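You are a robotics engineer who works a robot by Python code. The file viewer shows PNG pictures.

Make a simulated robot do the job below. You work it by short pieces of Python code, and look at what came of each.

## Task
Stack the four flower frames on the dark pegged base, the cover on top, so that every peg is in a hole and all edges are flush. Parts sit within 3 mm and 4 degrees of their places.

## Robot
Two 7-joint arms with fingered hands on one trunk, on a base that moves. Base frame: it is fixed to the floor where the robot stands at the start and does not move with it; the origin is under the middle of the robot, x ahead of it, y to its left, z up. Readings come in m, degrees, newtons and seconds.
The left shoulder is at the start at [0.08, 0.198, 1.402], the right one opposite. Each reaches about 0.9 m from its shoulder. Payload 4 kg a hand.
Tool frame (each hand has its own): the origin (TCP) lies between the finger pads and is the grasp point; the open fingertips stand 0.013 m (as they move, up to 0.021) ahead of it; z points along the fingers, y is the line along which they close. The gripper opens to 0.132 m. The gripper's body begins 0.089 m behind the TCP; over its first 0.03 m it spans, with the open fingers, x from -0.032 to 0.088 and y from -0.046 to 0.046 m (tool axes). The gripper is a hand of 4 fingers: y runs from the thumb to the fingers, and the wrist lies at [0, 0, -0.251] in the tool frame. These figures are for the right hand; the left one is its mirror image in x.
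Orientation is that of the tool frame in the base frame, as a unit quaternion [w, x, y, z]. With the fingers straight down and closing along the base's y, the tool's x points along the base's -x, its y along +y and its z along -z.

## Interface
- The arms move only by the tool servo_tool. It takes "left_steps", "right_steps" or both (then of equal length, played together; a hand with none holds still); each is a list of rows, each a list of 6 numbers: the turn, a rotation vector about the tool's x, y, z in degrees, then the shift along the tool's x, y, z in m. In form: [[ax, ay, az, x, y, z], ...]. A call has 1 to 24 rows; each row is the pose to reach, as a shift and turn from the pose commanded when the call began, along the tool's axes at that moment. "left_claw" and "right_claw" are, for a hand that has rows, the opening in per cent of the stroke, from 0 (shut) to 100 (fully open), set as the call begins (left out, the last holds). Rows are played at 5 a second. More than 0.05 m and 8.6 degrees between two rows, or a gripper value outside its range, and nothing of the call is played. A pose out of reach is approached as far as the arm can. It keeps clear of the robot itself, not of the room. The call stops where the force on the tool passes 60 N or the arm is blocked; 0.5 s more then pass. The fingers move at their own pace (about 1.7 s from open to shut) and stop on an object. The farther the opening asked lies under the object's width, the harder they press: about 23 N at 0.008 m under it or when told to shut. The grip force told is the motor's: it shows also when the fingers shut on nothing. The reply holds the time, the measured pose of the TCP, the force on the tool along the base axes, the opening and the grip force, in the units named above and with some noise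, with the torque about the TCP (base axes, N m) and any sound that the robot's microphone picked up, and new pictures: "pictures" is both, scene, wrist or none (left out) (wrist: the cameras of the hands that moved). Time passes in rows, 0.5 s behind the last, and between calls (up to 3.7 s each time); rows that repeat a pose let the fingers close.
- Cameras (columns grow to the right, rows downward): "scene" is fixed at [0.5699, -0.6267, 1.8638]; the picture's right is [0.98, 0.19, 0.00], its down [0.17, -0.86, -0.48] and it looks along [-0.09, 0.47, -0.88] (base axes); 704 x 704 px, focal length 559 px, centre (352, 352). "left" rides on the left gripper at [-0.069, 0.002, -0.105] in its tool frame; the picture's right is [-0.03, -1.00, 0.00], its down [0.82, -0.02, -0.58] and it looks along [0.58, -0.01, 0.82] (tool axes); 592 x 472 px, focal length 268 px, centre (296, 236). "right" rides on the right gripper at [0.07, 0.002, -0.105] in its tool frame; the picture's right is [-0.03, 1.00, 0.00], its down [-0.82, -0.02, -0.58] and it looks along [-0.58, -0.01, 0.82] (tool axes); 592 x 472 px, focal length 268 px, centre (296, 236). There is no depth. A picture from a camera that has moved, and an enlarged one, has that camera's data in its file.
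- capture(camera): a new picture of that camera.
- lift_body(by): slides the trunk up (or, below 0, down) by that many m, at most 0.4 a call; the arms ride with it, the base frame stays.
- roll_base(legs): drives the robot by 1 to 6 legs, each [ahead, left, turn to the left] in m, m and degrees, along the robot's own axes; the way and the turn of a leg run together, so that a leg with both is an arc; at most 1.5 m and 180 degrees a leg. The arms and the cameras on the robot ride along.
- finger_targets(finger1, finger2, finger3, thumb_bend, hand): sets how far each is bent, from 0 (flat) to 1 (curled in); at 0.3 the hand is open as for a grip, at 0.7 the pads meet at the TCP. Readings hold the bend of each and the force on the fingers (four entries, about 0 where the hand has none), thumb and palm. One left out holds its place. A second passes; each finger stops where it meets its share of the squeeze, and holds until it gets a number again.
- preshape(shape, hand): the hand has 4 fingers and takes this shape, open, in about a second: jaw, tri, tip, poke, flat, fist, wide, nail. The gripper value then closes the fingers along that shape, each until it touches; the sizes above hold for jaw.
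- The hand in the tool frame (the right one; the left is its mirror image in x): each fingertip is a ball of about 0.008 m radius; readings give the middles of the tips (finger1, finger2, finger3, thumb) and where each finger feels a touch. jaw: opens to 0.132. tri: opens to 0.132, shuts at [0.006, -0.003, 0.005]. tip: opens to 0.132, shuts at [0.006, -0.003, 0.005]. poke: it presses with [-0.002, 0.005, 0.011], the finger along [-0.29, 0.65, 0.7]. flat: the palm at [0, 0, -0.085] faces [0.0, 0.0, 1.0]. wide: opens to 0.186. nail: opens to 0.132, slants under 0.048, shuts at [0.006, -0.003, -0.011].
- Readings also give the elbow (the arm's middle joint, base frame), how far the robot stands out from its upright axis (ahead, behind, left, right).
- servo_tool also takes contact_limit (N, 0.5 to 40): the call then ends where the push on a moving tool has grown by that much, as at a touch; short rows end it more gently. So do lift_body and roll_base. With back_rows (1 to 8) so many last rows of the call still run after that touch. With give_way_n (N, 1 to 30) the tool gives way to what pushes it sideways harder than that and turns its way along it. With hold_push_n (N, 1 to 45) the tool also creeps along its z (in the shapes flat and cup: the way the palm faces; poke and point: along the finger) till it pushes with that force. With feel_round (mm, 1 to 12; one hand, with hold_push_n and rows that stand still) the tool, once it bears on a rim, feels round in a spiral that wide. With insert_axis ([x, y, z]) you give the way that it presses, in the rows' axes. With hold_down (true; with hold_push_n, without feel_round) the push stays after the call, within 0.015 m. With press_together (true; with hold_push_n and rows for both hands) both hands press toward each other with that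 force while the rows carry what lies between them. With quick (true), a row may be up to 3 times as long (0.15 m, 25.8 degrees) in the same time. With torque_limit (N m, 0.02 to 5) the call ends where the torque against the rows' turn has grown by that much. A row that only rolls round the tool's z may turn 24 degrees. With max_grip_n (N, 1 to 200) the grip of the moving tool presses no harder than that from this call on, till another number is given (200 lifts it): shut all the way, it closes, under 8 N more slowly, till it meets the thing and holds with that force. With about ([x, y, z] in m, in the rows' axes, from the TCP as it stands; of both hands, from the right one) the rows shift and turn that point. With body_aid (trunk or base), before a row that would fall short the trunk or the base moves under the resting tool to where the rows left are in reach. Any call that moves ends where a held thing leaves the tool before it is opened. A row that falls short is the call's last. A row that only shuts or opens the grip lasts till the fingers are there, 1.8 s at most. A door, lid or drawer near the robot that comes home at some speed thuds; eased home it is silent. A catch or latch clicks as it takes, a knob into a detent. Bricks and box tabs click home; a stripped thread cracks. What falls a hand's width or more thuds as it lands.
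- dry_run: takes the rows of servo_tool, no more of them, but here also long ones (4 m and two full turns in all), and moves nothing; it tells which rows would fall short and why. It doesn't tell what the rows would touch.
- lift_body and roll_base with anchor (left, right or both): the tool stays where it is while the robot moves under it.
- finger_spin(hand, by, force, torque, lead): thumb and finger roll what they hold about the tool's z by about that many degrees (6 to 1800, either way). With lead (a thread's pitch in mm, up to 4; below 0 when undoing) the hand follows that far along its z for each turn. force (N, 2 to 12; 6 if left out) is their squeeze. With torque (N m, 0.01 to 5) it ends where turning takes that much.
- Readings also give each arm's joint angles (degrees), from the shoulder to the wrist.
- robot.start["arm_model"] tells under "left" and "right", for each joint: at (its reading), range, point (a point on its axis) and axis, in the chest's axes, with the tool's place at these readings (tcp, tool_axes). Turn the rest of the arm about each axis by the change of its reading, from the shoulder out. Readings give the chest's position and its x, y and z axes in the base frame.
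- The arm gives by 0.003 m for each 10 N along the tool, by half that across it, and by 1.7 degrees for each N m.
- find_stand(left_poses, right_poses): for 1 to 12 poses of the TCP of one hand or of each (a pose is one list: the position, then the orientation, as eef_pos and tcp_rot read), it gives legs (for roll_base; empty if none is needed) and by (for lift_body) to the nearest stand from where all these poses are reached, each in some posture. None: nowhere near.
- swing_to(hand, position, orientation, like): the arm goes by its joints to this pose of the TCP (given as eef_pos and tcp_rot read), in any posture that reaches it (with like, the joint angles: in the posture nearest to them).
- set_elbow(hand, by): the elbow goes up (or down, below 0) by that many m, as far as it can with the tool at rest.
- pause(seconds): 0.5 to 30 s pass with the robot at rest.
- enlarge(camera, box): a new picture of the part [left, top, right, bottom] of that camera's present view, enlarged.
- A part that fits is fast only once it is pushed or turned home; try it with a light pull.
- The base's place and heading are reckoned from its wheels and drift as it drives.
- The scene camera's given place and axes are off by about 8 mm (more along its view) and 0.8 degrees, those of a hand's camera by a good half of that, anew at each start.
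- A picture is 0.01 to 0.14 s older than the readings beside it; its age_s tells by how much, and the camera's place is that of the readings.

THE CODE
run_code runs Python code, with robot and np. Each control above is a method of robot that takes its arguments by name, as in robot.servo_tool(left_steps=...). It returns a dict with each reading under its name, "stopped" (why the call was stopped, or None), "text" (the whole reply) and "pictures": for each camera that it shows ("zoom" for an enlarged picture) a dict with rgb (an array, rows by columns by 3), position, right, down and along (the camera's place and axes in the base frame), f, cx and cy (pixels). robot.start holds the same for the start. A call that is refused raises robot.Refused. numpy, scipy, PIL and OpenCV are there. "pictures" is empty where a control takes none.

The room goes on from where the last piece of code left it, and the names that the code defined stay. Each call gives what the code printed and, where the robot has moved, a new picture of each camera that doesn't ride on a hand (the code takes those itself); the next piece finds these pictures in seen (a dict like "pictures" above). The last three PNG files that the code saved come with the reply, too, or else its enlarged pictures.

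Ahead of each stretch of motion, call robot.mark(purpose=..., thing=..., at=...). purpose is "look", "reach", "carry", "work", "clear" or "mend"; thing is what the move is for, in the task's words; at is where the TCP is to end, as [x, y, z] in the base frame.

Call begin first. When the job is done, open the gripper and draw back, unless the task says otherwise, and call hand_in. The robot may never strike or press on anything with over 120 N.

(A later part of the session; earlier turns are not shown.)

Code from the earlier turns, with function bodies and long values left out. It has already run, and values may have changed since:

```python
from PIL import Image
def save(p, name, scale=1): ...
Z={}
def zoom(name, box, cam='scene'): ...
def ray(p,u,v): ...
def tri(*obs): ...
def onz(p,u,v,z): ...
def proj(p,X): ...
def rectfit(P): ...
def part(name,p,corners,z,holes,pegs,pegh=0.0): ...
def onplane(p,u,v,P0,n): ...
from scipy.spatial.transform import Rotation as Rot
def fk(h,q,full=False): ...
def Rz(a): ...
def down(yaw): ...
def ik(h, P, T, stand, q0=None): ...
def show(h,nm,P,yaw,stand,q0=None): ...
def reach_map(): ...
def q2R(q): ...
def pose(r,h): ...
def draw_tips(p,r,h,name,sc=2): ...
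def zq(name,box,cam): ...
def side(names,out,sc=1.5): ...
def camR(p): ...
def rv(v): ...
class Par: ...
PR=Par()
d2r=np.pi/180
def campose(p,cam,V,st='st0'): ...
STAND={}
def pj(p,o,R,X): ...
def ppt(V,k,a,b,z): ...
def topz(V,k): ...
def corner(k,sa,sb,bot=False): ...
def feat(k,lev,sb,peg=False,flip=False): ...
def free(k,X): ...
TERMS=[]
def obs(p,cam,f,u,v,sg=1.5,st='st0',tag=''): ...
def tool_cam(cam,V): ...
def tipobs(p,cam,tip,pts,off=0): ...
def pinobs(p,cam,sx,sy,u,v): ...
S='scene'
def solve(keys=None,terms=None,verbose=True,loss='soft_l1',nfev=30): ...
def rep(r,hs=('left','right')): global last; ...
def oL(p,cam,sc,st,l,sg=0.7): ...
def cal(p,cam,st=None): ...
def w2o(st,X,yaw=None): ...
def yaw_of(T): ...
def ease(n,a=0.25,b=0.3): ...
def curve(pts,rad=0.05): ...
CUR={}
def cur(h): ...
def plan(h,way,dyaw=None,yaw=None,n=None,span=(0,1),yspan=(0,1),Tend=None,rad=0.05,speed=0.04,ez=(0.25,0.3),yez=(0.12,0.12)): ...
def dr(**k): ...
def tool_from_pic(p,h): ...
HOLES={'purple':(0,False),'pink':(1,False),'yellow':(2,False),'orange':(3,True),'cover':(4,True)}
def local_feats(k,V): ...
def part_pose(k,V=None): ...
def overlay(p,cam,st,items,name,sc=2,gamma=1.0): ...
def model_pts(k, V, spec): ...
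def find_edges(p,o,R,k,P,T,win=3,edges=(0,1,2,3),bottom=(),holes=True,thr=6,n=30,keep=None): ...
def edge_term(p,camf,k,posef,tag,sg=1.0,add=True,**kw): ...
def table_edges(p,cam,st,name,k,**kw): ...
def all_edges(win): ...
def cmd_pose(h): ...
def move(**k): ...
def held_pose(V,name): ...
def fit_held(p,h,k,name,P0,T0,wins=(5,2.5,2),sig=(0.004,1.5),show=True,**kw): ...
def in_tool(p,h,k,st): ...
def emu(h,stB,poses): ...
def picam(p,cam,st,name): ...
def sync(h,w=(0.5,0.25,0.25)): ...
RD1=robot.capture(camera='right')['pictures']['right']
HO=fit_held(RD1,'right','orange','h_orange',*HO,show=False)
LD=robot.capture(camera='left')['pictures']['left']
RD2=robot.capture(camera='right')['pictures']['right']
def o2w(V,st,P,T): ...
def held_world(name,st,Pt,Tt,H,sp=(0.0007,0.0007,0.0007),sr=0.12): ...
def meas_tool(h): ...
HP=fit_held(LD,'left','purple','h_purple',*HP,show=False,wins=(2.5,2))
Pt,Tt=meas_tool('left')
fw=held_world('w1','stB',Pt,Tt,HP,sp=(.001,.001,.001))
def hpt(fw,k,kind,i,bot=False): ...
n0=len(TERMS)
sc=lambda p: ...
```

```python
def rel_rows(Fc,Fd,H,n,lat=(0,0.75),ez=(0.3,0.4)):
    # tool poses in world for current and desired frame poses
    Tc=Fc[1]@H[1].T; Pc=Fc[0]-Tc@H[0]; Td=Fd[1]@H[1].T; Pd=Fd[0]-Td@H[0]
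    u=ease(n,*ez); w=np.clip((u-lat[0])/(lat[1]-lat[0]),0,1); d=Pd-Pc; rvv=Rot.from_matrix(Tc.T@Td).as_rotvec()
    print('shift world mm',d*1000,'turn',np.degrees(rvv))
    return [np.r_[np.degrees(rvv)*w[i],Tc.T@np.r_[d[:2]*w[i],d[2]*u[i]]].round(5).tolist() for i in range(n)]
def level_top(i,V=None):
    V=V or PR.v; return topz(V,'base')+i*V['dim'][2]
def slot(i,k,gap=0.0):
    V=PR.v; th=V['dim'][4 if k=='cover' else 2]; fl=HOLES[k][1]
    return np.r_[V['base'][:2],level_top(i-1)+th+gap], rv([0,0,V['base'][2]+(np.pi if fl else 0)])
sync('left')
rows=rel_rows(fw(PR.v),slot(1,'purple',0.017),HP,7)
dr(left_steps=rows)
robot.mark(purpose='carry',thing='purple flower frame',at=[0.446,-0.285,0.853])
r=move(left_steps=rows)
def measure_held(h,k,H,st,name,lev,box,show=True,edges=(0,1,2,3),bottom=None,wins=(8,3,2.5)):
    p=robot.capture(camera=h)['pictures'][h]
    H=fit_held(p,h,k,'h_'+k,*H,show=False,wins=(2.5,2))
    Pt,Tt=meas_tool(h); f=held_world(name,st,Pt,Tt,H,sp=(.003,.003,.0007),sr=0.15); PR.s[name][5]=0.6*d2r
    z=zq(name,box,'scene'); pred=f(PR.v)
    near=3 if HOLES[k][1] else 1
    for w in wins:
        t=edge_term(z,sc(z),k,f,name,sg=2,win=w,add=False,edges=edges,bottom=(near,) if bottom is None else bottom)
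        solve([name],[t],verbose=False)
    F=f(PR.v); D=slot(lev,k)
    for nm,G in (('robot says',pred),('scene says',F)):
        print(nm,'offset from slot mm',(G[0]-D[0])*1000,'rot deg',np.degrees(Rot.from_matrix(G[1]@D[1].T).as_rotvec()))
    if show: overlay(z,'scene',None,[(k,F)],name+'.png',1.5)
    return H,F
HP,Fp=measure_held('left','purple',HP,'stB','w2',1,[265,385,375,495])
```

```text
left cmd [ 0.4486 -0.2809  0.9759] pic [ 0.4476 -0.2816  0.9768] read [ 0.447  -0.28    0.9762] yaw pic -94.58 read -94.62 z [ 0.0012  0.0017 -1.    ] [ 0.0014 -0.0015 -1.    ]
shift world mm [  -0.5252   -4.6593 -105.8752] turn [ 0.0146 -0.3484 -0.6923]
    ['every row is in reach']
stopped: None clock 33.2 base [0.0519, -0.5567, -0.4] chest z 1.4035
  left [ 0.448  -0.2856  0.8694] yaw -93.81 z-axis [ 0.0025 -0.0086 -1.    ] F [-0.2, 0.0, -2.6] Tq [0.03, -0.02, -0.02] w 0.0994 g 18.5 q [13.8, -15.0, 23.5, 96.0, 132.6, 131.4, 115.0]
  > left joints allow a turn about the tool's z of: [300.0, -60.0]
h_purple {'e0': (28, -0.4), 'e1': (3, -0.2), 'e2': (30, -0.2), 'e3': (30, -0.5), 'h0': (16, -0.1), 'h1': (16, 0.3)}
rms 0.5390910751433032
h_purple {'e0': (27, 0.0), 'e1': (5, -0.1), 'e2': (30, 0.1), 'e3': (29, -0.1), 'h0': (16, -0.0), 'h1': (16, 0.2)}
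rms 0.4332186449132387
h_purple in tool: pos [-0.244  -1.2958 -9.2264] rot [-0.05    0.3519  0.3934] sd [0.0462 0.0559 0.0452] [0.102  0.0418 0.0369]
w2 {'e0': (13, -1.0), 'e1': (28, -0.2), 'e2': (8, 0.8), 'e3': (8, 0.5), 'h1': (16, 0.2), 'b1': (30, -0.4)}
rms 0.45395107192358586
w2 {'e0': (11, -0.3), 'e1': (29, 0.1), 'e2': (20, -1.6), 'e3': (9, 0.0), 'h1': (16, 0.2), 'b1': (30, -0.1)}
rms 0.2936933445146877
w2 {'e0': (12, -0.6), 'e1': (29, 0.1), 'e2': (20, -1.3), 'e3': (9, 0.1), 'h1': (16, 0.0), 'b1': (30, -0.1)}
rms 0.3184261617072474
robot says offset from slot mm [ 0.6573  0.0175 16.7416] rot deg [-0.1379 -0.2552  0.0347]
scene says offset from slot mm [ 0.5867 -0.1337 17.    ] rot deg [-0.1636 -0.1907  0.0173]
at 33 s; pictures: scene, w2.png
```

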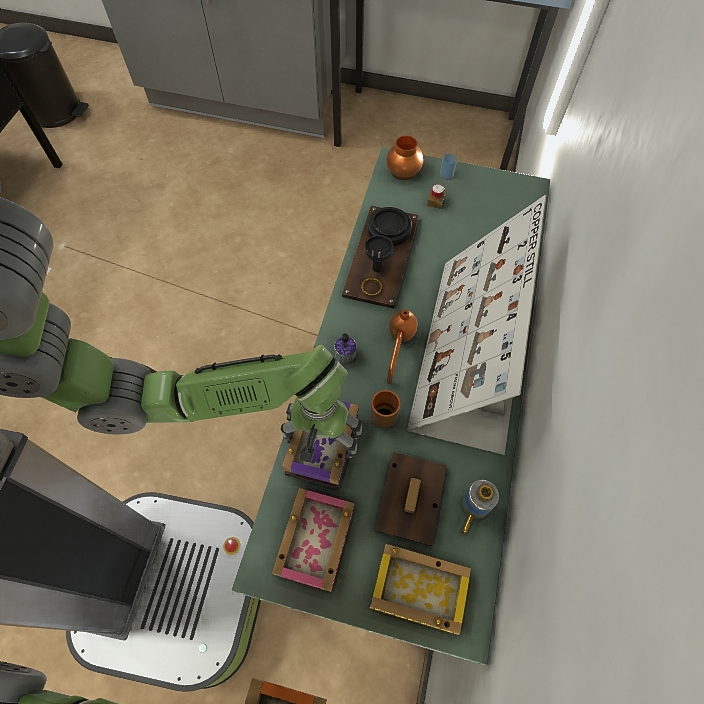

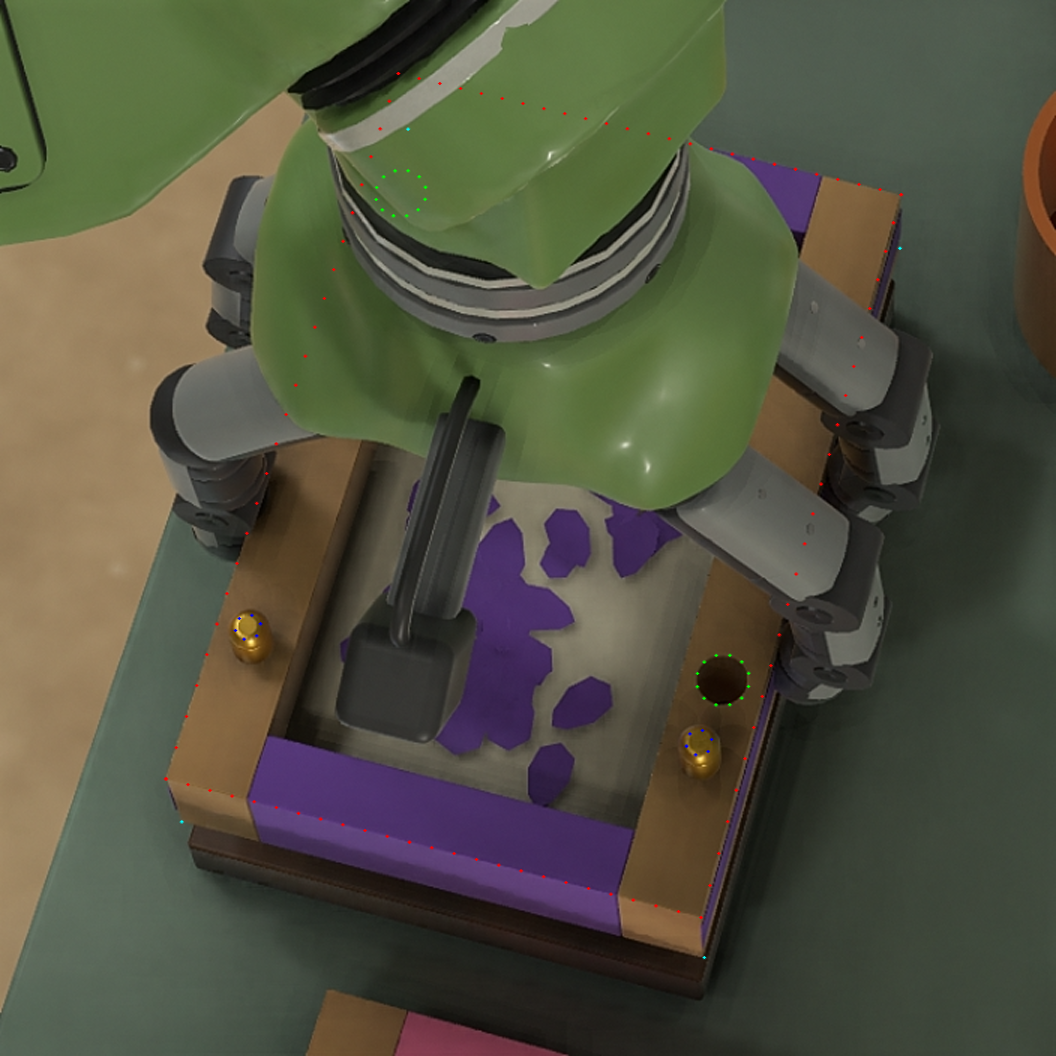

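```python
rows=rel_rows(Fp,slot(1,'purple',-0.003),HP,7,lat=(0,0.25),ez=(0.15,0.3))
robot.mark(purpose='carry',thing='purple flower frame',at=[0.4474,-0.2855,0.853])
r=move(left_steps=rows,contact_limit=7)
HP,Fp=measure_held('left','purple',HP,'stB','w3',1,[265,385,375,495])
```

```text
shift world mm [ -0.6174   0.1597 -20.0041] turn [0.2011 0.1507 0.016 ]
stopped: stopped in row 7 (left hand): the force on the tool changed by as much as was asked; the commanded pose now lies on the row's line, as far along as the tool got clock 35.2 base [0.0519, -0.5567, -0.4] chest z 1.4034
  left [ 0.4477 -0.285   0.8566] yaw -93.89 z-axis [ 0.004  -0.0072 -1.    ] F [-0.1, -0.8, -0.9] Tq [-0.03, 0.01, -0.04] w 0.0994 g 18.0 q [13.7, -14.1, 21.2, 95.0, 135.0, 127.4, 117.6]
  > left joints allow a turn about the tool's z of: [300.0, -50.0]
  > stopped in row 7 (left hand): the force on the tool changed by as much as was asked; the commanded pose now lies on the row's line, as far along as the tool got
h_purple {'e0': (27, -0.1), 'e1': (4, -0.4), 'e2': (30, 0.0), 'e3': (30, -0.1), 'h0': (16, -0.0), 'h1': (16, 0.2)}
rms 0.41840980565303976
h_purple {'e0': (26, 0.1), 'e1': (5, 0.1), 'e2': (30, 0.0), 'e3': (29, -0.0), 'h0': (16, 0.0), 'h1': (16, 0.2)}
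rms 0.28009269898308625
h_purple in tool: pos [-0.2865 -1.2662 -9.2822] rot [0.0518 0.3507 0.4183] sd [0.0459 0.0557 0.0448] [0.1014 0.0415 0.0366]
w3 {'e0': (14, 0.8), 'e1': (28, -0.1), 'e2': (19, -2.4), 'e3': (9, 0.5), 'h1': (16, -0.1), 'b1': (30, -0.5)}
rms 0.849714383991179
w3 {'e0': (12, -0.3), 'e1': (28, 0.5), 'e2': (20, -0.1), 'e3': (11, 0.1), 'h1': (16, 0.3), 'b1': (28, 0.0)}
rms 0.3471240034379807
w3 {'e0': (12, -0.4), 'e1': (26, 0.4), 'e2': (20, -0.2), 'e3': (11, 0.1), 'h1': (16, 0.3), 'b1': (30, -0.1)}
rms 0.2584992928897496
robot says offset from slot mm [ 0.24   -0.0721  2.6103] rot deg [ 0.0035 -0.1542 -0.0564]
scene says offset from slot mm [ 0.5138 -0.1868  2.6369] rot deg [-0.0562 -0.0958  0.0089]
at 35 s; pictures: scene, w3.png
```

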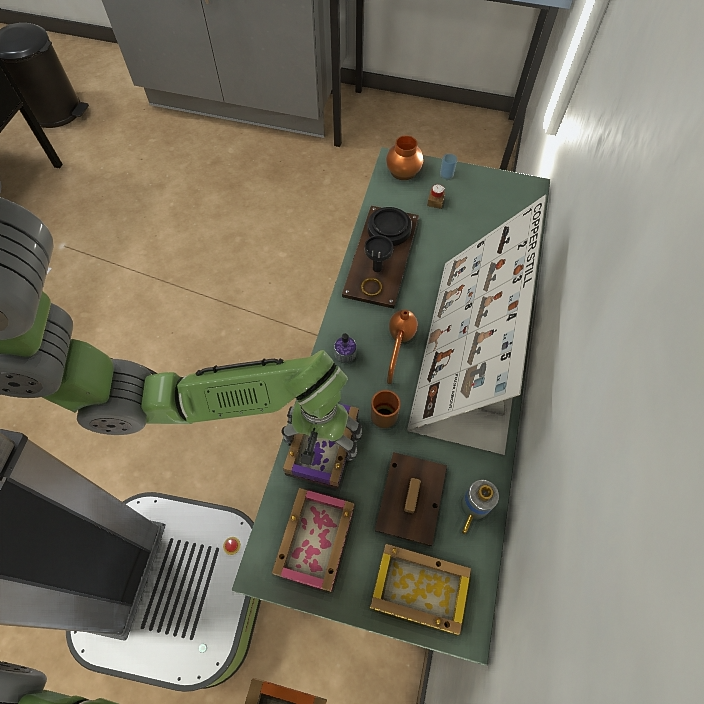

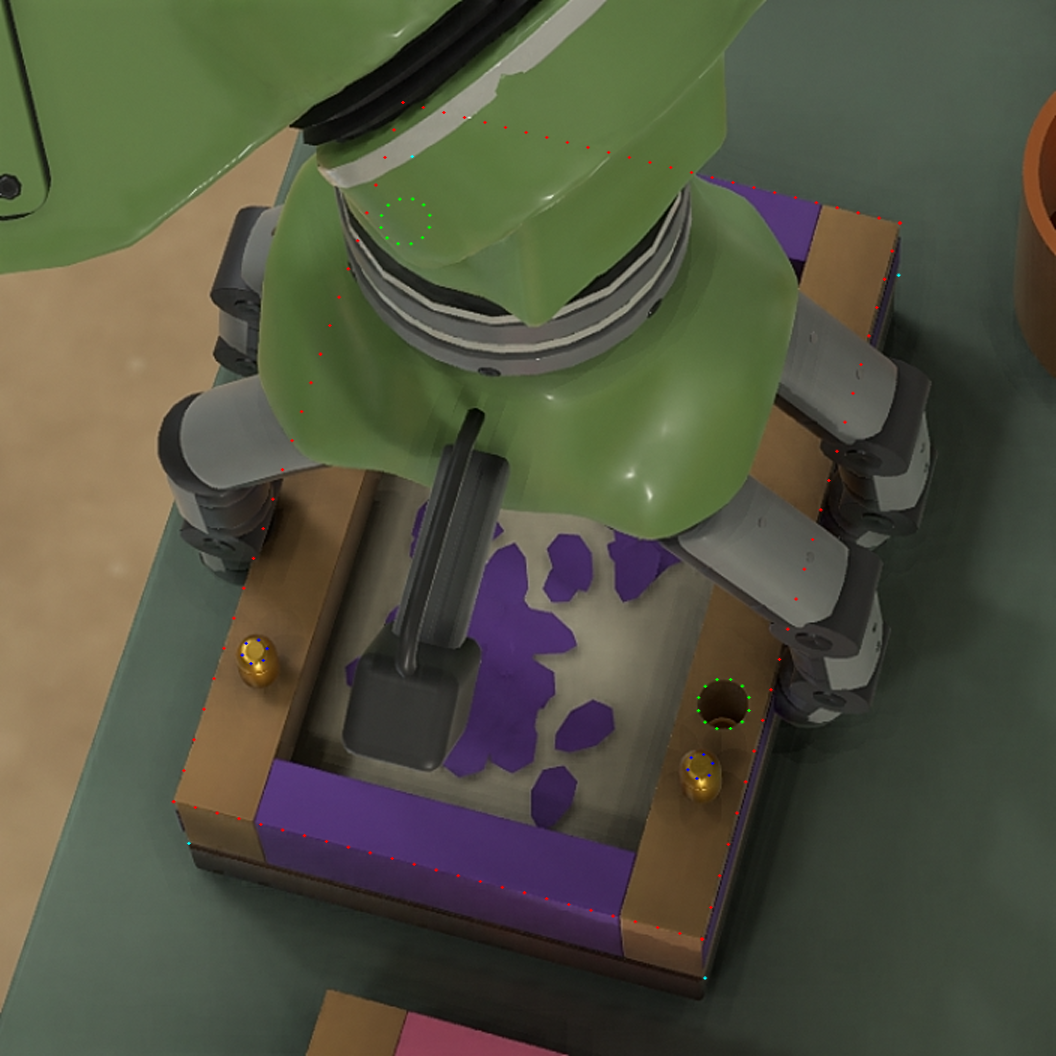

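```python
p=zq('rs1',[290,330,400,418],'right'); overlay(p,'right','stB',[('purple',Fp),'base'],'a.png',2,gamma=0.6)
im=np.asarray(p['rgb']).astype(float); Image.fromarray((255*(im/255)**0.6).astype(np.uint8)).resize((1184,944),Image.BICUBIC).save('b.png')
p=zq('ss1',[280,445,350,495],'scene'); im=np.asarray(p['rgb']).astype(float); Image.fromarray((255*(im/255)**0.6).astype(np.uint8)).resize((1056,1056),Image.BICUBIC).save('c.png')
```

```text
at 35 s; pictures: a.png, b.png, c.png
```

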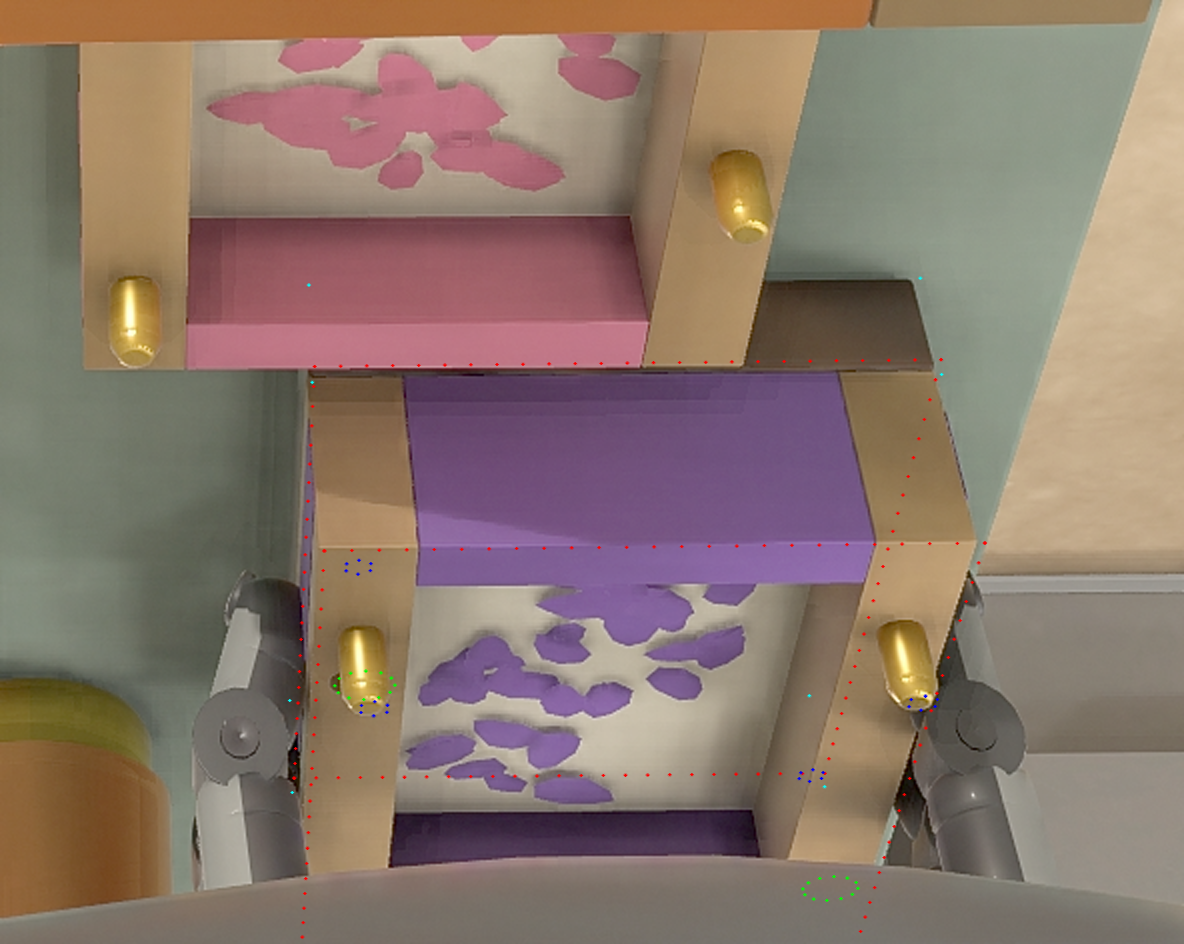

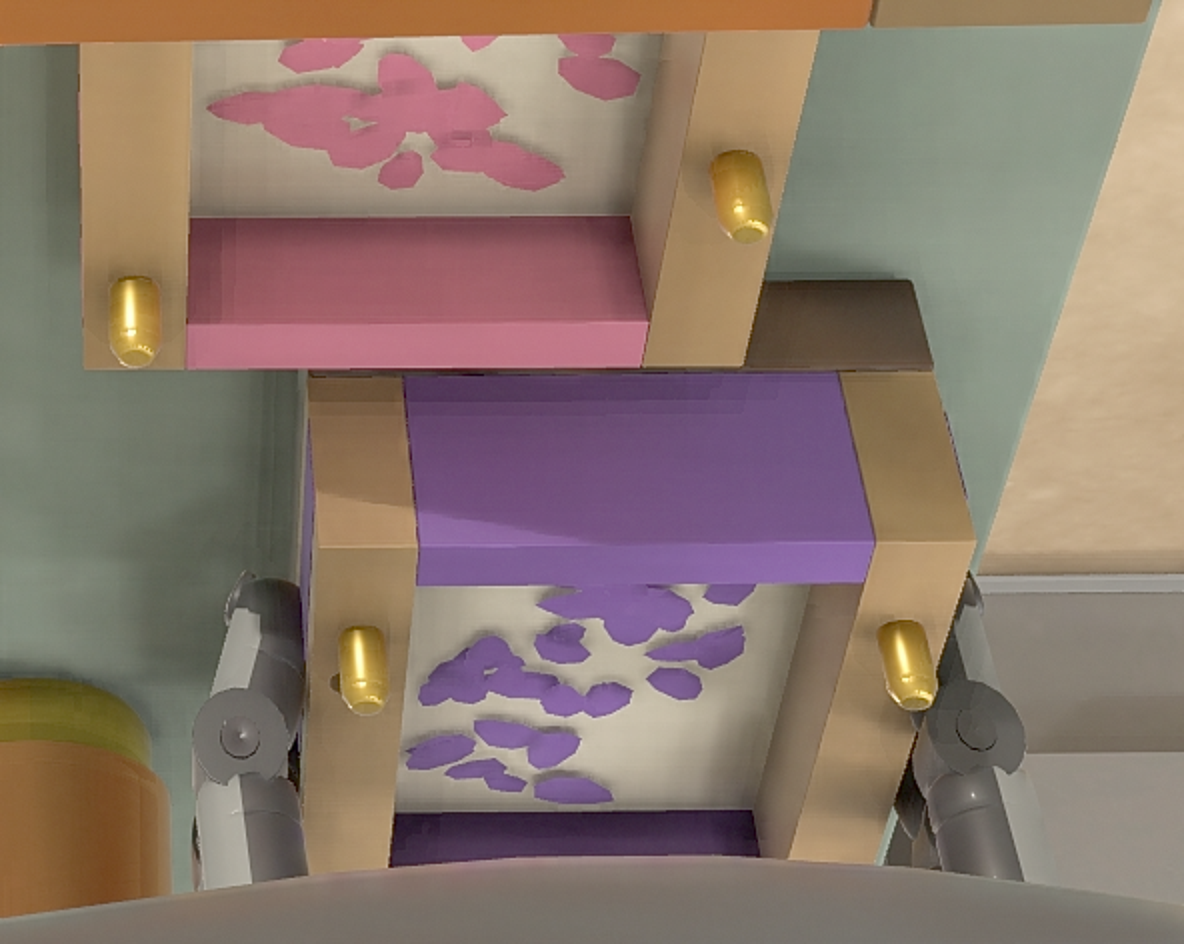

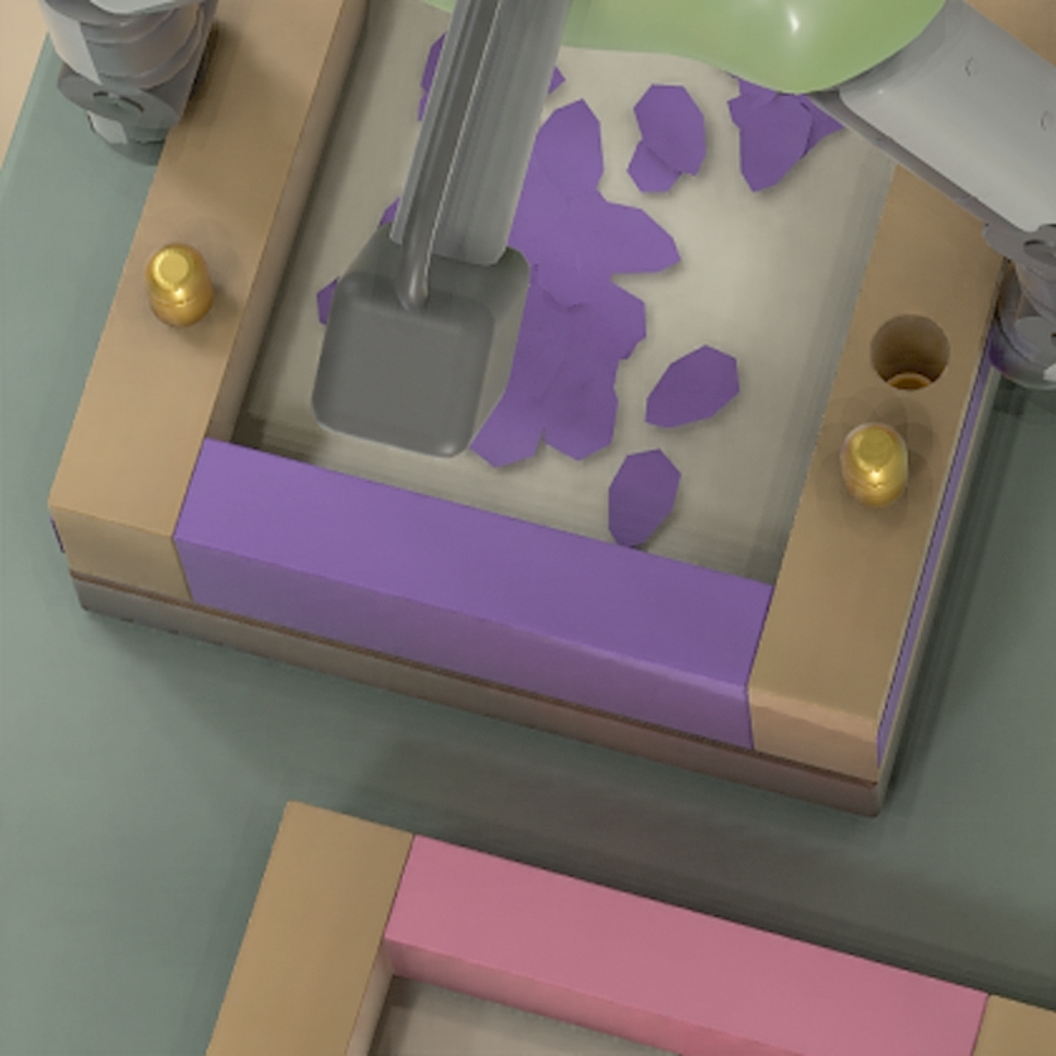

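```python
TERMS[:]=[t for t in TERMS if t[0] not in ('scene(545,668)','scene(466,684)','scene(94,587)','right(160,61)','right(204,156)','right(167,83)')]
PR.m['dim'][2:4]=[0.028,0.016]; PR.s['dim'][2:4]=0.0002
PR.m['zt'][:]=0.8206; PR.s['zt'][:]=0.0007
keys=[k for k in PR.v if not k.startswith('h_') and k not in ('w2','w3','eas')]
solve(keys,verbose=['scene','left','right','zt','dim','base','pink','yellow','cover','pat','stB','pegh'])
print('purple vs base',(Fp[0]-slot(1,'purple')[0])*1000)
robot.mark(purpose='clear',thing='purple flower frame',at=last['left_eef_pos'])
r=move(left_steps=[[0,0,0,0,0,0]],left_claw=93)
sync('left')
G,gy=w2o('stB',np.r_[PR.v['pink'][:2],0.8405],PR.v['pink'][2]); print(G,gy)
P0=CUR['left'][0]
rl,pl=plan('left',[P0+[0,-0.003,0.045],np.r_[G[:2],0.90]+[0,0.003,0],G],yaw=gy+180,n=12,rad=0.04)
for a,T in pl: print(a)
dr(left_steps=rl)
```

```text
scene [-0.0022 -0.0019 -0.004   0.0001 -0.0014 -0.0075] +- [0.0018 0.0011 0.0014 0.0011 0.0016 0.0011]
left [ 0.0037  0.0047  0.0116  0.0019 -0.0013  0.0044] +- [0.0002 0.0002 0.0006 0.0012 0.0012 0.001 ]
right [ 0.002  -0.0087 -0.004   0.0004  0.0029  0.0058] +- [0.0002 0.0003 0.0007 0.0013 0.0009 0.0009]
zt [0.8204] +- [0.0006]
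dim [0.1494 0.1037 0.0279 0.0158 0.0117] +- [0.0002 0.0001 0.0002 0.0002 0.0005]
pegh [0.0106] +- [0.0004]
base [ 0.448  -0.2863  1.4981] +- [0.0004 0.0004 0.0017]
pink [ 0.4711 -0.461   1.4869] +- [0.0005 0.0004 0.0015]
yellow [ 0.6653 -0.5079 -0.0867] +- [0.0007 0.0005 0.0016]
cover [ 0.6304 -0.3565  1.4998] +- [0.0005 0.0004 0.0015]
pat [ 0.05   -0.0299 -0.0459 -0.046   0.0202  0.052  -0.0577  0.0357  0.005  -0.05  ] +- [0.0002 0.0001 0.0002 0.0002 0.0002 0.0002 0.0001 0.0002 0.0002 0.0002]
stB [ 0.0021 -0.0011  0.0021] +- [0.0011 0.0013 0.0022]
rms 0.4144988989139376
purple vs base [0.5872 0.2548 0.7089]
stopped: None clock 36.6 base [0.0519, -0.5567, -0.4] chest z 1.4035
  left [ 0.4483 -0.2852  0.855 ] yaw -93.81 z-axis [ 0.0013 -0.0043 -1.    ] F [0.3, 0.3, -0.9] Tq [0.01, 0.01, 0.01] w 0.1216 g 0.1 q [13.8, -14.1, 21.1, 94.9, 135.2, 127.2, 117.6]
  > left joints allow a turn about the tool's z of: [300.0, -50.0]
left cmd [ 0.447  -0.2848  0.8541] pic [ 0.4477 -0.2865  0.8538] read [ 0.4483 -0.2852  0.855 ] yaw pic -93.91 read -93.81 z [ 0.0032 -0.0048 -1.    ] [ 0.0013 -0.0043 -1.    ]
[ 0.4692 -0.4608  0.8405] 85.07584596940212
left rows 12 len 0.251 dyaw -1.1 max step 0.029 / 0.1 deg
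[ 0.4475 -0.2856  0.859 ]
[ 0.4475 -0.2867  0.8734]
[ 0.4489 -0.2987  0.893 ]
[ 0.4523 -0.3262  0.8994]
[ 0.456  -0.3548  0.8995]
[ 0.4597 -0.3834  0.8997]
[ 0.4633 -0.412   0.8998]
[ 0.4669 -0.4401  0.896 ]
[ 0.469  -0.4575  0.8763]
[ 0.4692 -0.46    0.8565]
[ 0.4692 -0.4606  0.8445]
[ 0.4692 -0.4608  0.8405]
    ['every row is in reach']
at 37 s; pictures: scene
```

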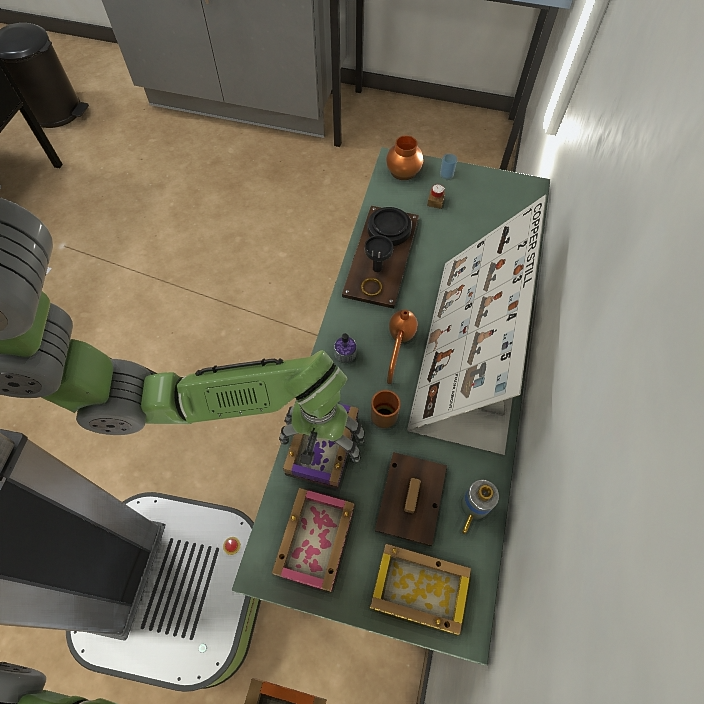

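```python
robot.mark(purpose='reach',thing='pink flower frame',at=G.tolist())
rl,pl=plan('left',[P0+[0,-0.003,0.047],np.r_[G[:2],0.90]+[0,0.003,0],G],yaw=gy+180,n=13,rad=0.04)
r=move(left_steps=rl)
r=move(left_steps=[[0,0,0,0,0,0]],left_claw=70,max_grip_n=18)
print(r['left_fingertips'],r['left_finger forces'],r['left_bend'])
LK=robot.capture(camera='left')['pictures']['left']
P0,T0=in_tool(LK,'left','pink','stB'); print('from table model',P0*1000,np.degrees(Rot.from_matrix(T0@np.round(T0).T).as_rotvec()))
HK=fit_held(LK,'left','pink','h_pink',P0,T0,wins=(6,4,2.5,2))
def measure_stack(k,lev,name,box=[265,375,375,485],edges=(0,1,2,3)):
    z=zq(name,box,'scene'); D=slot(lev,k); PR.add(name,np.zeros(6),[.002,.002,.0003,.05*d2r,.05*d2r,1*d2r])
    f=lambda V:(D[0]+V[name][:3],rv(V[name][3:])@D[1])
    for w in (6,3,2.5):
        t=edge_term(z,sc(z),k,f,name,sg=2,win=w,add=False,edges=edges); solve([name],[t],verbose=False)
    print(k,'on stack: offset mm',PR.v[name][:3]*1000,'rot',np.degrees(PR.v[name][3:]))
    overlay(z,'scene',None,[(k,f(PR.v))],name+'.png',1.5); return f(PR.v)
F1=measure_stack('purple',1,'k1',[265,385,375,495])
```

```text
left rows 13 len 0.252 dyaw -1.1 max step 0.027 / 0.1 deg
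stopped: None clock 39.5 base [0.0519, -0.5567, -0.4] chest z 1.4051
  left [ 0.4689 -0.4593  0.8404] yaw -94.78 z-axis [-0.0055  0.0031 -1.    ] F [-0.9, 1.0, 0.6] Tq [-0.01, 0.01, 0.01] w 0.1217 g 0.1 q [-16.7, -5.4, 13.9, 91.3, 136.3, 124.6, 148.7]
  > left joints allow a turn about the tool's z of: [330.0, -20.0]
stopped: None clock 40.7 base [0.0519, -0.5567, -0.4] chest z 1.4051
  left [ 0.4689 -0.459   0.8404] yaw -94.78 z-axis [-0.0027  0.0029 -1.    ] F [0.9, -0.4, -0.8] Tq [-0.01, 0.04, -0.03] w 0.1007 g 17.9 q [-16.7, -5.5, 14.0, 91.4, 136.4, 124.5, 148.7]
  > left joints allow a turn about the tool's z of: [330.0, -20.0]
[[-0.0185, 0.0571, 0.0061], [0.0172, 0.0563, 0.0066], [0.0182, -0.0566, 0.005], [-0.0196, -0.0574, 0.0063]] [14.2, 14.5, 16.1, 0.1, 12.3, 0.1] [0.4, 0.4, 0.4, 0.39]
from table model [ 0.5948 -0.3783 -7.8761] [-0.2769 -0.2255  0.0214]
h_pink {'e0': (30, -0.2), 'e1': (1, -5.8), 'e2': (30, -0.4), 'e3': (30, 0.5), 'h0': (16, 0.2), 'h1': (16, -0.3)}
rms 1.2375121862925738
h_pink {'e0': (26, 0.1), 'e2': (29, 0.1), 'e3': (30, -0.0), 'h0': (16, 0.4), 'h1': (16, 0.3)}
rms 0.596342824851608
h_pink {'e0': (26, 0.1), 'e1': (1, -0.8), 'e2': (30, 0.1), 'e3': (30, -0.1), 'h0': (16, 0.4), 'h1': (16, 0.4)}
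rms 0.600137309277961
h_pink {'e0': (27, 0.1), 'e1': (2, -0.7), 'e2': (30, 0.1), 'e3': (29, -0.1), 'h0': (16, 0.4), 'h1': (16, 0.3)}
rms 0.5052333529764614
h_pink in tool: pos [-0.5969 -0.3928 -8.1322] rot [-0.3837 -0.1199  0.2599] sd [0.0417 0.0627 0.0416] [0.1199 0.0392 0.0344]
k1 {'e0': (28, -0.4), 'e1': (4, 1.3), 'e2': (30, -1.3), 'e3': (30, -1.9), 'h0': (16, 0.0), 'h1': (16, 0.5)}
rms 0.4116317431532432
k1 {'e0': (28, -0.6), 'e1': (4, -0.6), 'e2': (30, -1.0), 'e3': (30, -0.2), 'h0': (16, 0.2), 'h1': (16, 0.3)}
rms 0.338359880374096
k1 {'e0': (28, -0.5), 'e1': (4, -0.6), 'e2': (30, -1.1), 'e3': (30, -0.2), 'h0': (16, 0.2), 'h1': (16, 0.3)}
rms 0.34094224150276475
purple on stack: offset mm [0.1238 0.4541 0.2222] rot [0.0116 0.0151 0.0266]
at 41 s; pictures: scene, h_pink.png, k1.png
```

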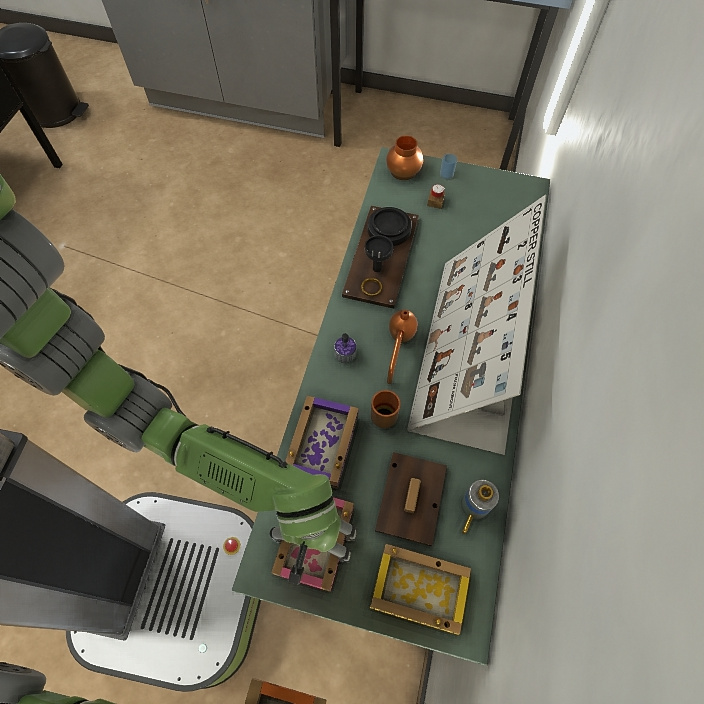

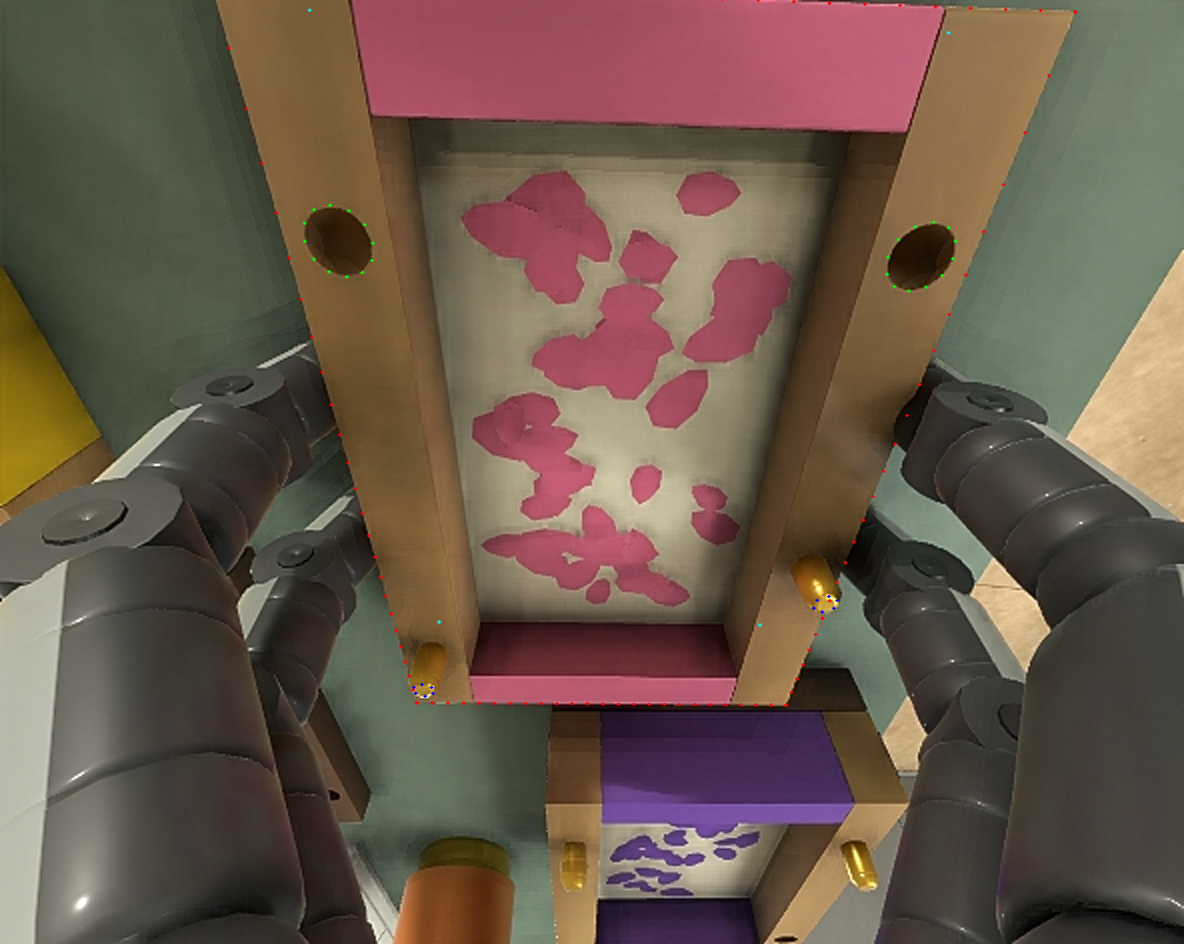

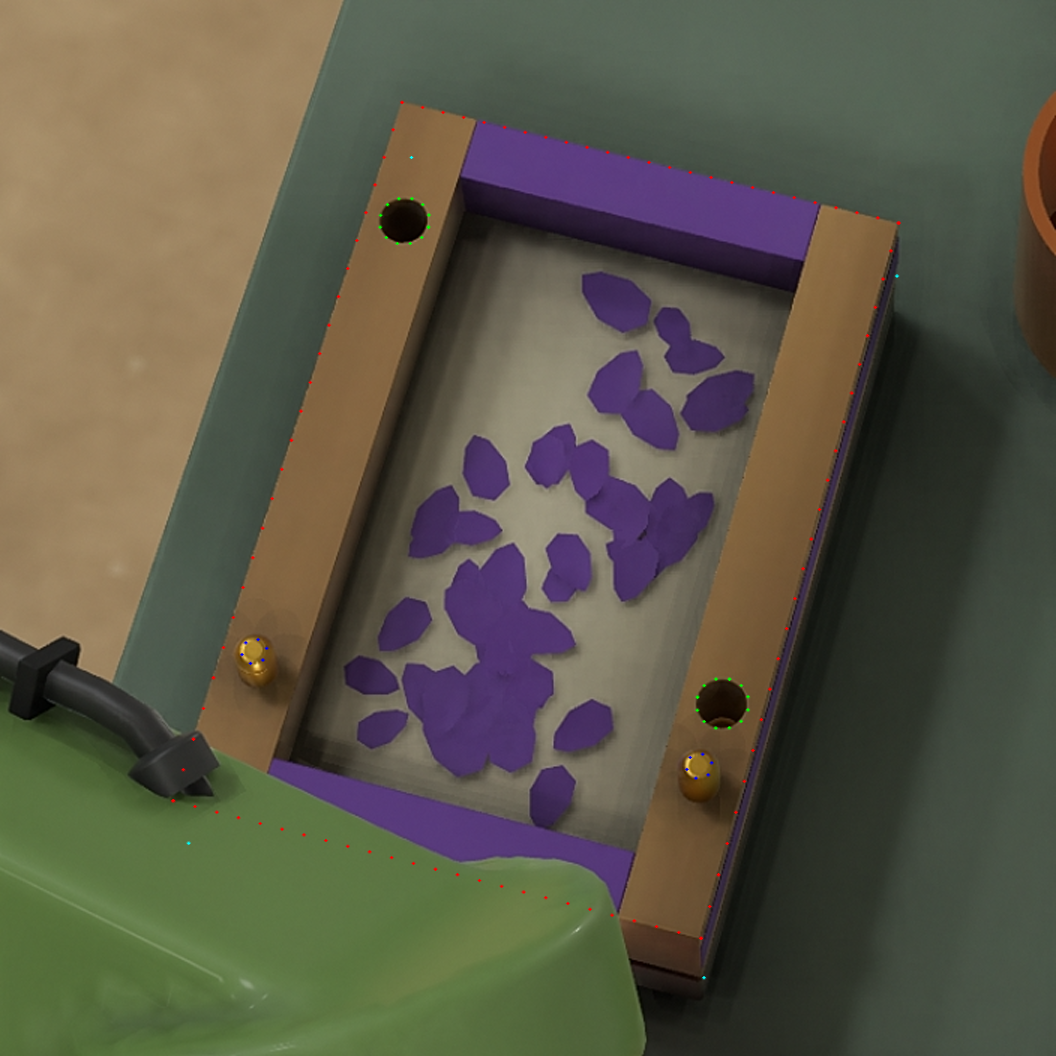

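```python
def tool_for(F,H,st):
    Td=F[1]@H[1].T; Pd=F[0]-Td@H[0]; s=PR.v[st]
    return w2o(st,Pd), rv([0,0,-s[2]])@Td
def aim(lev,k,gap,below):
    D=slot(lev,k,gap); d=(below[0]-slot(lev-1,'purple')[0])*[1,1,0]
    return D[0]+0.6*d,D[1]
sync('left'); P0=CUR['left'][0]
Pd,Td=tool_for(aim(2,'pink',0.017,F1),HK,'stB'); print(Pd,yaw_of(Td))
rl,pl=plan('left',[P0+[0,0,0.082],Pd+[0,0,0.022],Pd],Tend=Td,n=14,rad=0.035)
for a,T in pl: print(a)
dr(left_steps=rl)
robot.mark(purpose='carry',thing='pink flower frame',at=(Pd-[0,0,0.017]).tolist())
r=move(left_steps=rl)
HK,Fk=measure_held('left','pink',HK,'stB','w4',2,[262,378,376,492])
```

```text
left cmd [ 0.4687 -0.4606  0.8403] pic [ 0.4695 -0.4614  0.8405] read [ 0.4689 -0.459   0.8404] yaw pic -94.90 read -94.78 z [-0.0045  0.0043 -1.    ] [-0.0027  0.0029 -1.    ]
[ 0.4469 -0.2851  0.901 ] -94.02426040663245
left rows 14 len 0.260 dyaw 0.8 max step 0.026 / 0.1 deg
[ 0.469  -0.4604  0.844 ]
[ 0.469  -0.4604  0.855 ]
[ 0.469  -0.4604  0.8733]
[ 0.4688 -0.4594  0.8979]
[ 0.4671 -0.4455  0.9182]
[ 0.464  -0.4207  0.9225]
[ 0.4608 -0.3953  0.9226]
[ 0.4576 -0.3698  0.9227]
[ 0.4544 -0.3444  0.9228]
[ 0.4512 -0.3191  0.9228]
[ 0.4485 -0.2981  0.9209]
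[ 0.447  -0.2857  0.9131]
[ 0.4469 -0.2851  0.904 ]
[ 0.4469 -0.2851  0.901 ]
    ['every row is in reach']
stopped: None clock 43.9 base [0.0519, -0.5567, -0.4] chest z 1.4035
  left [ 0.4465 -0.2839  0.8996] yaw -94.21 z-axis [-0.0072 -0.004  -1.    ] F [0.5, 0.3, -1.8] Tq [0.0, -0.01, 0.02] w 0.0998 g 17.7 q [13.7, -16.2, 27.9, 97.6, 125.3, 141.3, 107.5]
  > left joints allow a turn about the tool's z of: [290.0, -70.0]
h_pink {'e0': (28, 0.6), 'e1': (1, 0.4), 'e2': (30, 0.2), 'e3': (29, -0.3), 'h0': (16, 0.4), 'h1': (16, 0.1)}
rms 0.7519931760909915
h_pink {'e0': (27, 0.1), 'e1': (3, -0.3), 'e2': (30, 0.1), 'e3': (29, -0.0), 'h0': (16, 0.4), 'h1': (16, 0.2)}
rms 0.5526368312136395
h_pink in tool: pos [-0.5674 -0.3128 -7.9843] rot [-0.3405  0.0865  0.2953] sd [0.0394 0.0621 0.0416] [0.1187 0.0396 0.0337]
w4 {'e0': (14, -2.7), 'e1': (30, -0.6), 'e2': (20, -4.1), 'e3': (9, 0.4), 'h0': (16, 0.1), 'h1': (16, -0.0), 'b1': (30, -0.3)}
rms 1.1756346816082883
w4 {'e0': (14, -1.0), 'e1': (30, -0.1), 'e2': (21, -1.7), 'e3': (9, 0.1), 'h0': (16, 0.1), 'h1': (16, 0.2), 'b1': (30, 0.2)}
rms 0.5162158626426976
w4 {'e0': (14, -0.6), 'e1': (30, -0.2), 'e2': (11, 1.4), 'e3': (9, -0.0), 'h0': (16, 0.2), 'h1': (16, 0.2), 'b1': (30, 0.2)}
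rms 0.32462069922995745
robot says offset from slot mm [ 0.6481  0.4766 15.2322] rot deg [-0.1805  0.0308 -0.2561]
scene says offset from slot mm [ 0.1746  0.2906 15.6225] rot deg [-0.1365 -0.0049 -0.5562]
at 44 s; pictures: scene, w4.png
```

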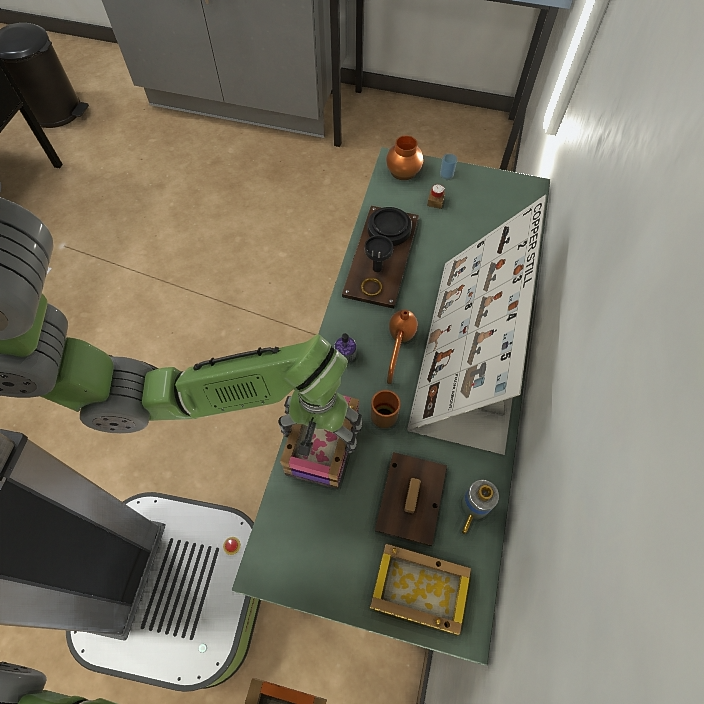

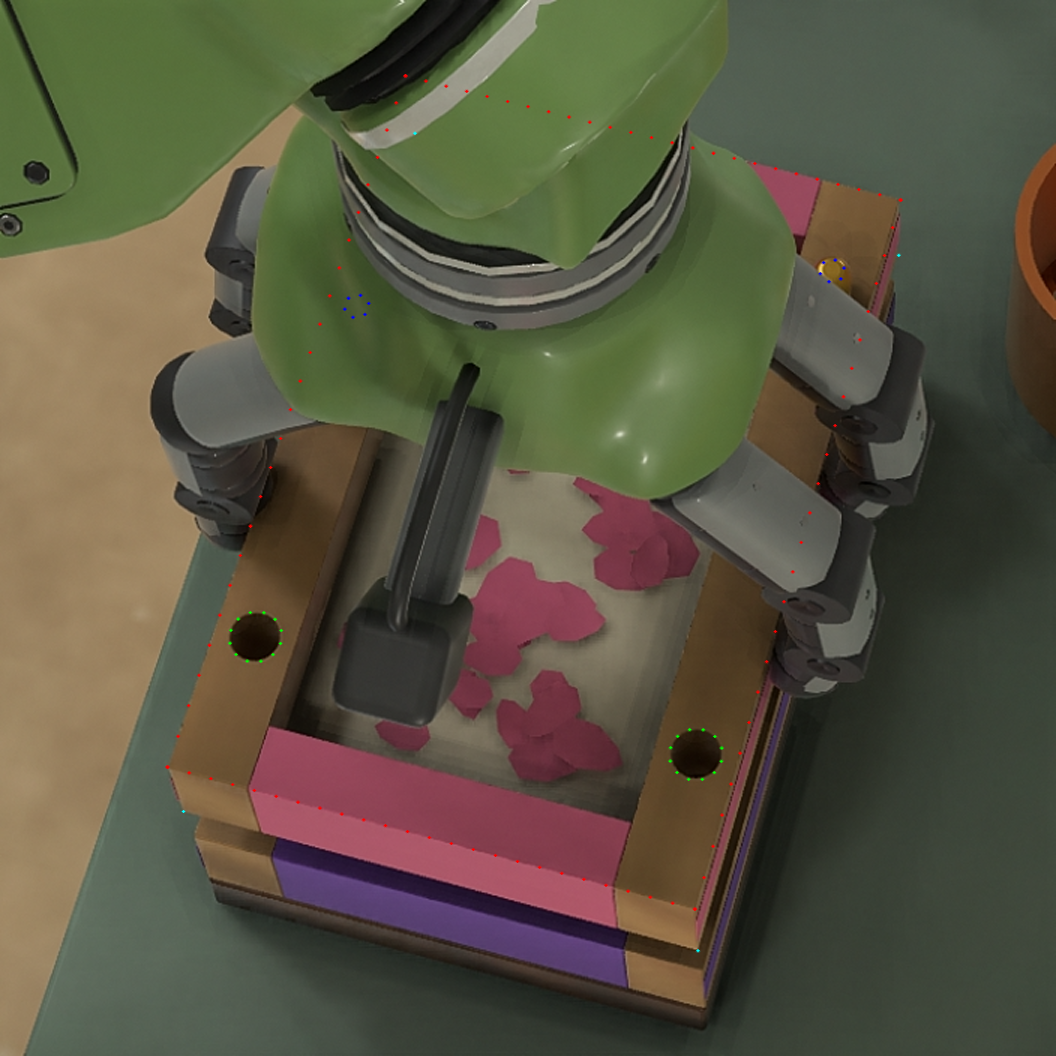

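```python
rows=rel_rows(Fk,aim(2,'pink',-0.003,F1),HK,7,lat=(0,0.25),ez=(0.15,0.3))
r=move(left_steps=rows,contact_limit=7)
HK,Fk=measure_held('left','pink',HK,'stB','w5',2,[262,378,376,492])
def lowview(name,box=[290,330,400,418],cam='right'):
    p=zq(name,box,cam); im=np.asarray(p['rgb']).astype(float); Image.fromarray((255*(im/255)**0.7).astype(np.uint8)).resize((1184,944),Image.BICUBIC).save(name+'.png')
lowview('rs2',[290,340,400,428])
```

```text
shift world mm [ -0.1062   0.0039 -18.6213] turn [ 0.0132  0.1326 -0.557 ]
stopped: None clock 45.4 base [0.0519, -0.5567, -0.4] chest z 1.405
  left [ 0.447  -0.2849  0.8837] yaw -93.81 z-axis [-0.0041  0.0044 -1.    ] F [0.7, 0.8, 1.3] Tq [-0.05, 0.01, -0.02] w 0.0997 g 18.5 q [13.3, -15.1, 24.6, 97.4, 128.3, 136.4, 111.8]
  > left joints allow a turn about the tool's z of: [290.0, -60.0]
h_pink {'e0': (27, -0.3), 'e1': (2, -0.3), 'e2': (30, -0.2), 'e3': (29, 0.2), 'h0': (16, 0.6), 'h1': (15, 0.4)}
rms 0.6937390892400913
h_pink {'e0': (27, 0.1), 'e1': (3, -0.3), 'e2': (30, 0.1), 'e3': (29, -0.1), 'h0': (16, 0.4), 'h1': (16, 0.2)}
rms 0.675695480330318
h_pink in tool: pos [-0.4842 -0.3794 -8.209 ] rot [-0.396  -0.2476  0.2837] sd [0.0392 0.0621 0.0415] [0.1182 0.0393 0.0343]
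w5 {'e0': (14, -5.0), 'e1': (30, 3.0), 'e2': (20, -1.3), 'e3': (10, -3.3), 'h0': (16, -1.0), 'h1': (16, -0.8), 'b1': (28, 3.5)}
rms 1.085655367542993
w5 {'e0': (14, -1.1), 'e1': (30, -0.2), 'e2': (20, -1.7), 'e3': (10, -0.1), 'h0': (16, 0.2), 'h1': (16, 0.3), 'b1': (28, 0.2)}
rms 0.513516214687752
w5 {'e0': (14, -0.7), 'e1': (29, -0.2), 'e2': (8, 1.2), 'e3': (10, -0.1), 'h0': (16, 0.2), 'h1': (16, 0.3), 'b1': (28, 0.3)}
rms 0.2223338386471564
robot says offset from slot mm [ 0.9435 -0.5238 -0.5333] rot deg [-0.0175 -0.1174  0.1514]
scene says offset from slot mm [-0.4005  0.4932 -0.2994] rot deg [ 0.0598 -0.1171  0.1139]
at 45 s; pictures: scene, w5.png, rs2.png
```

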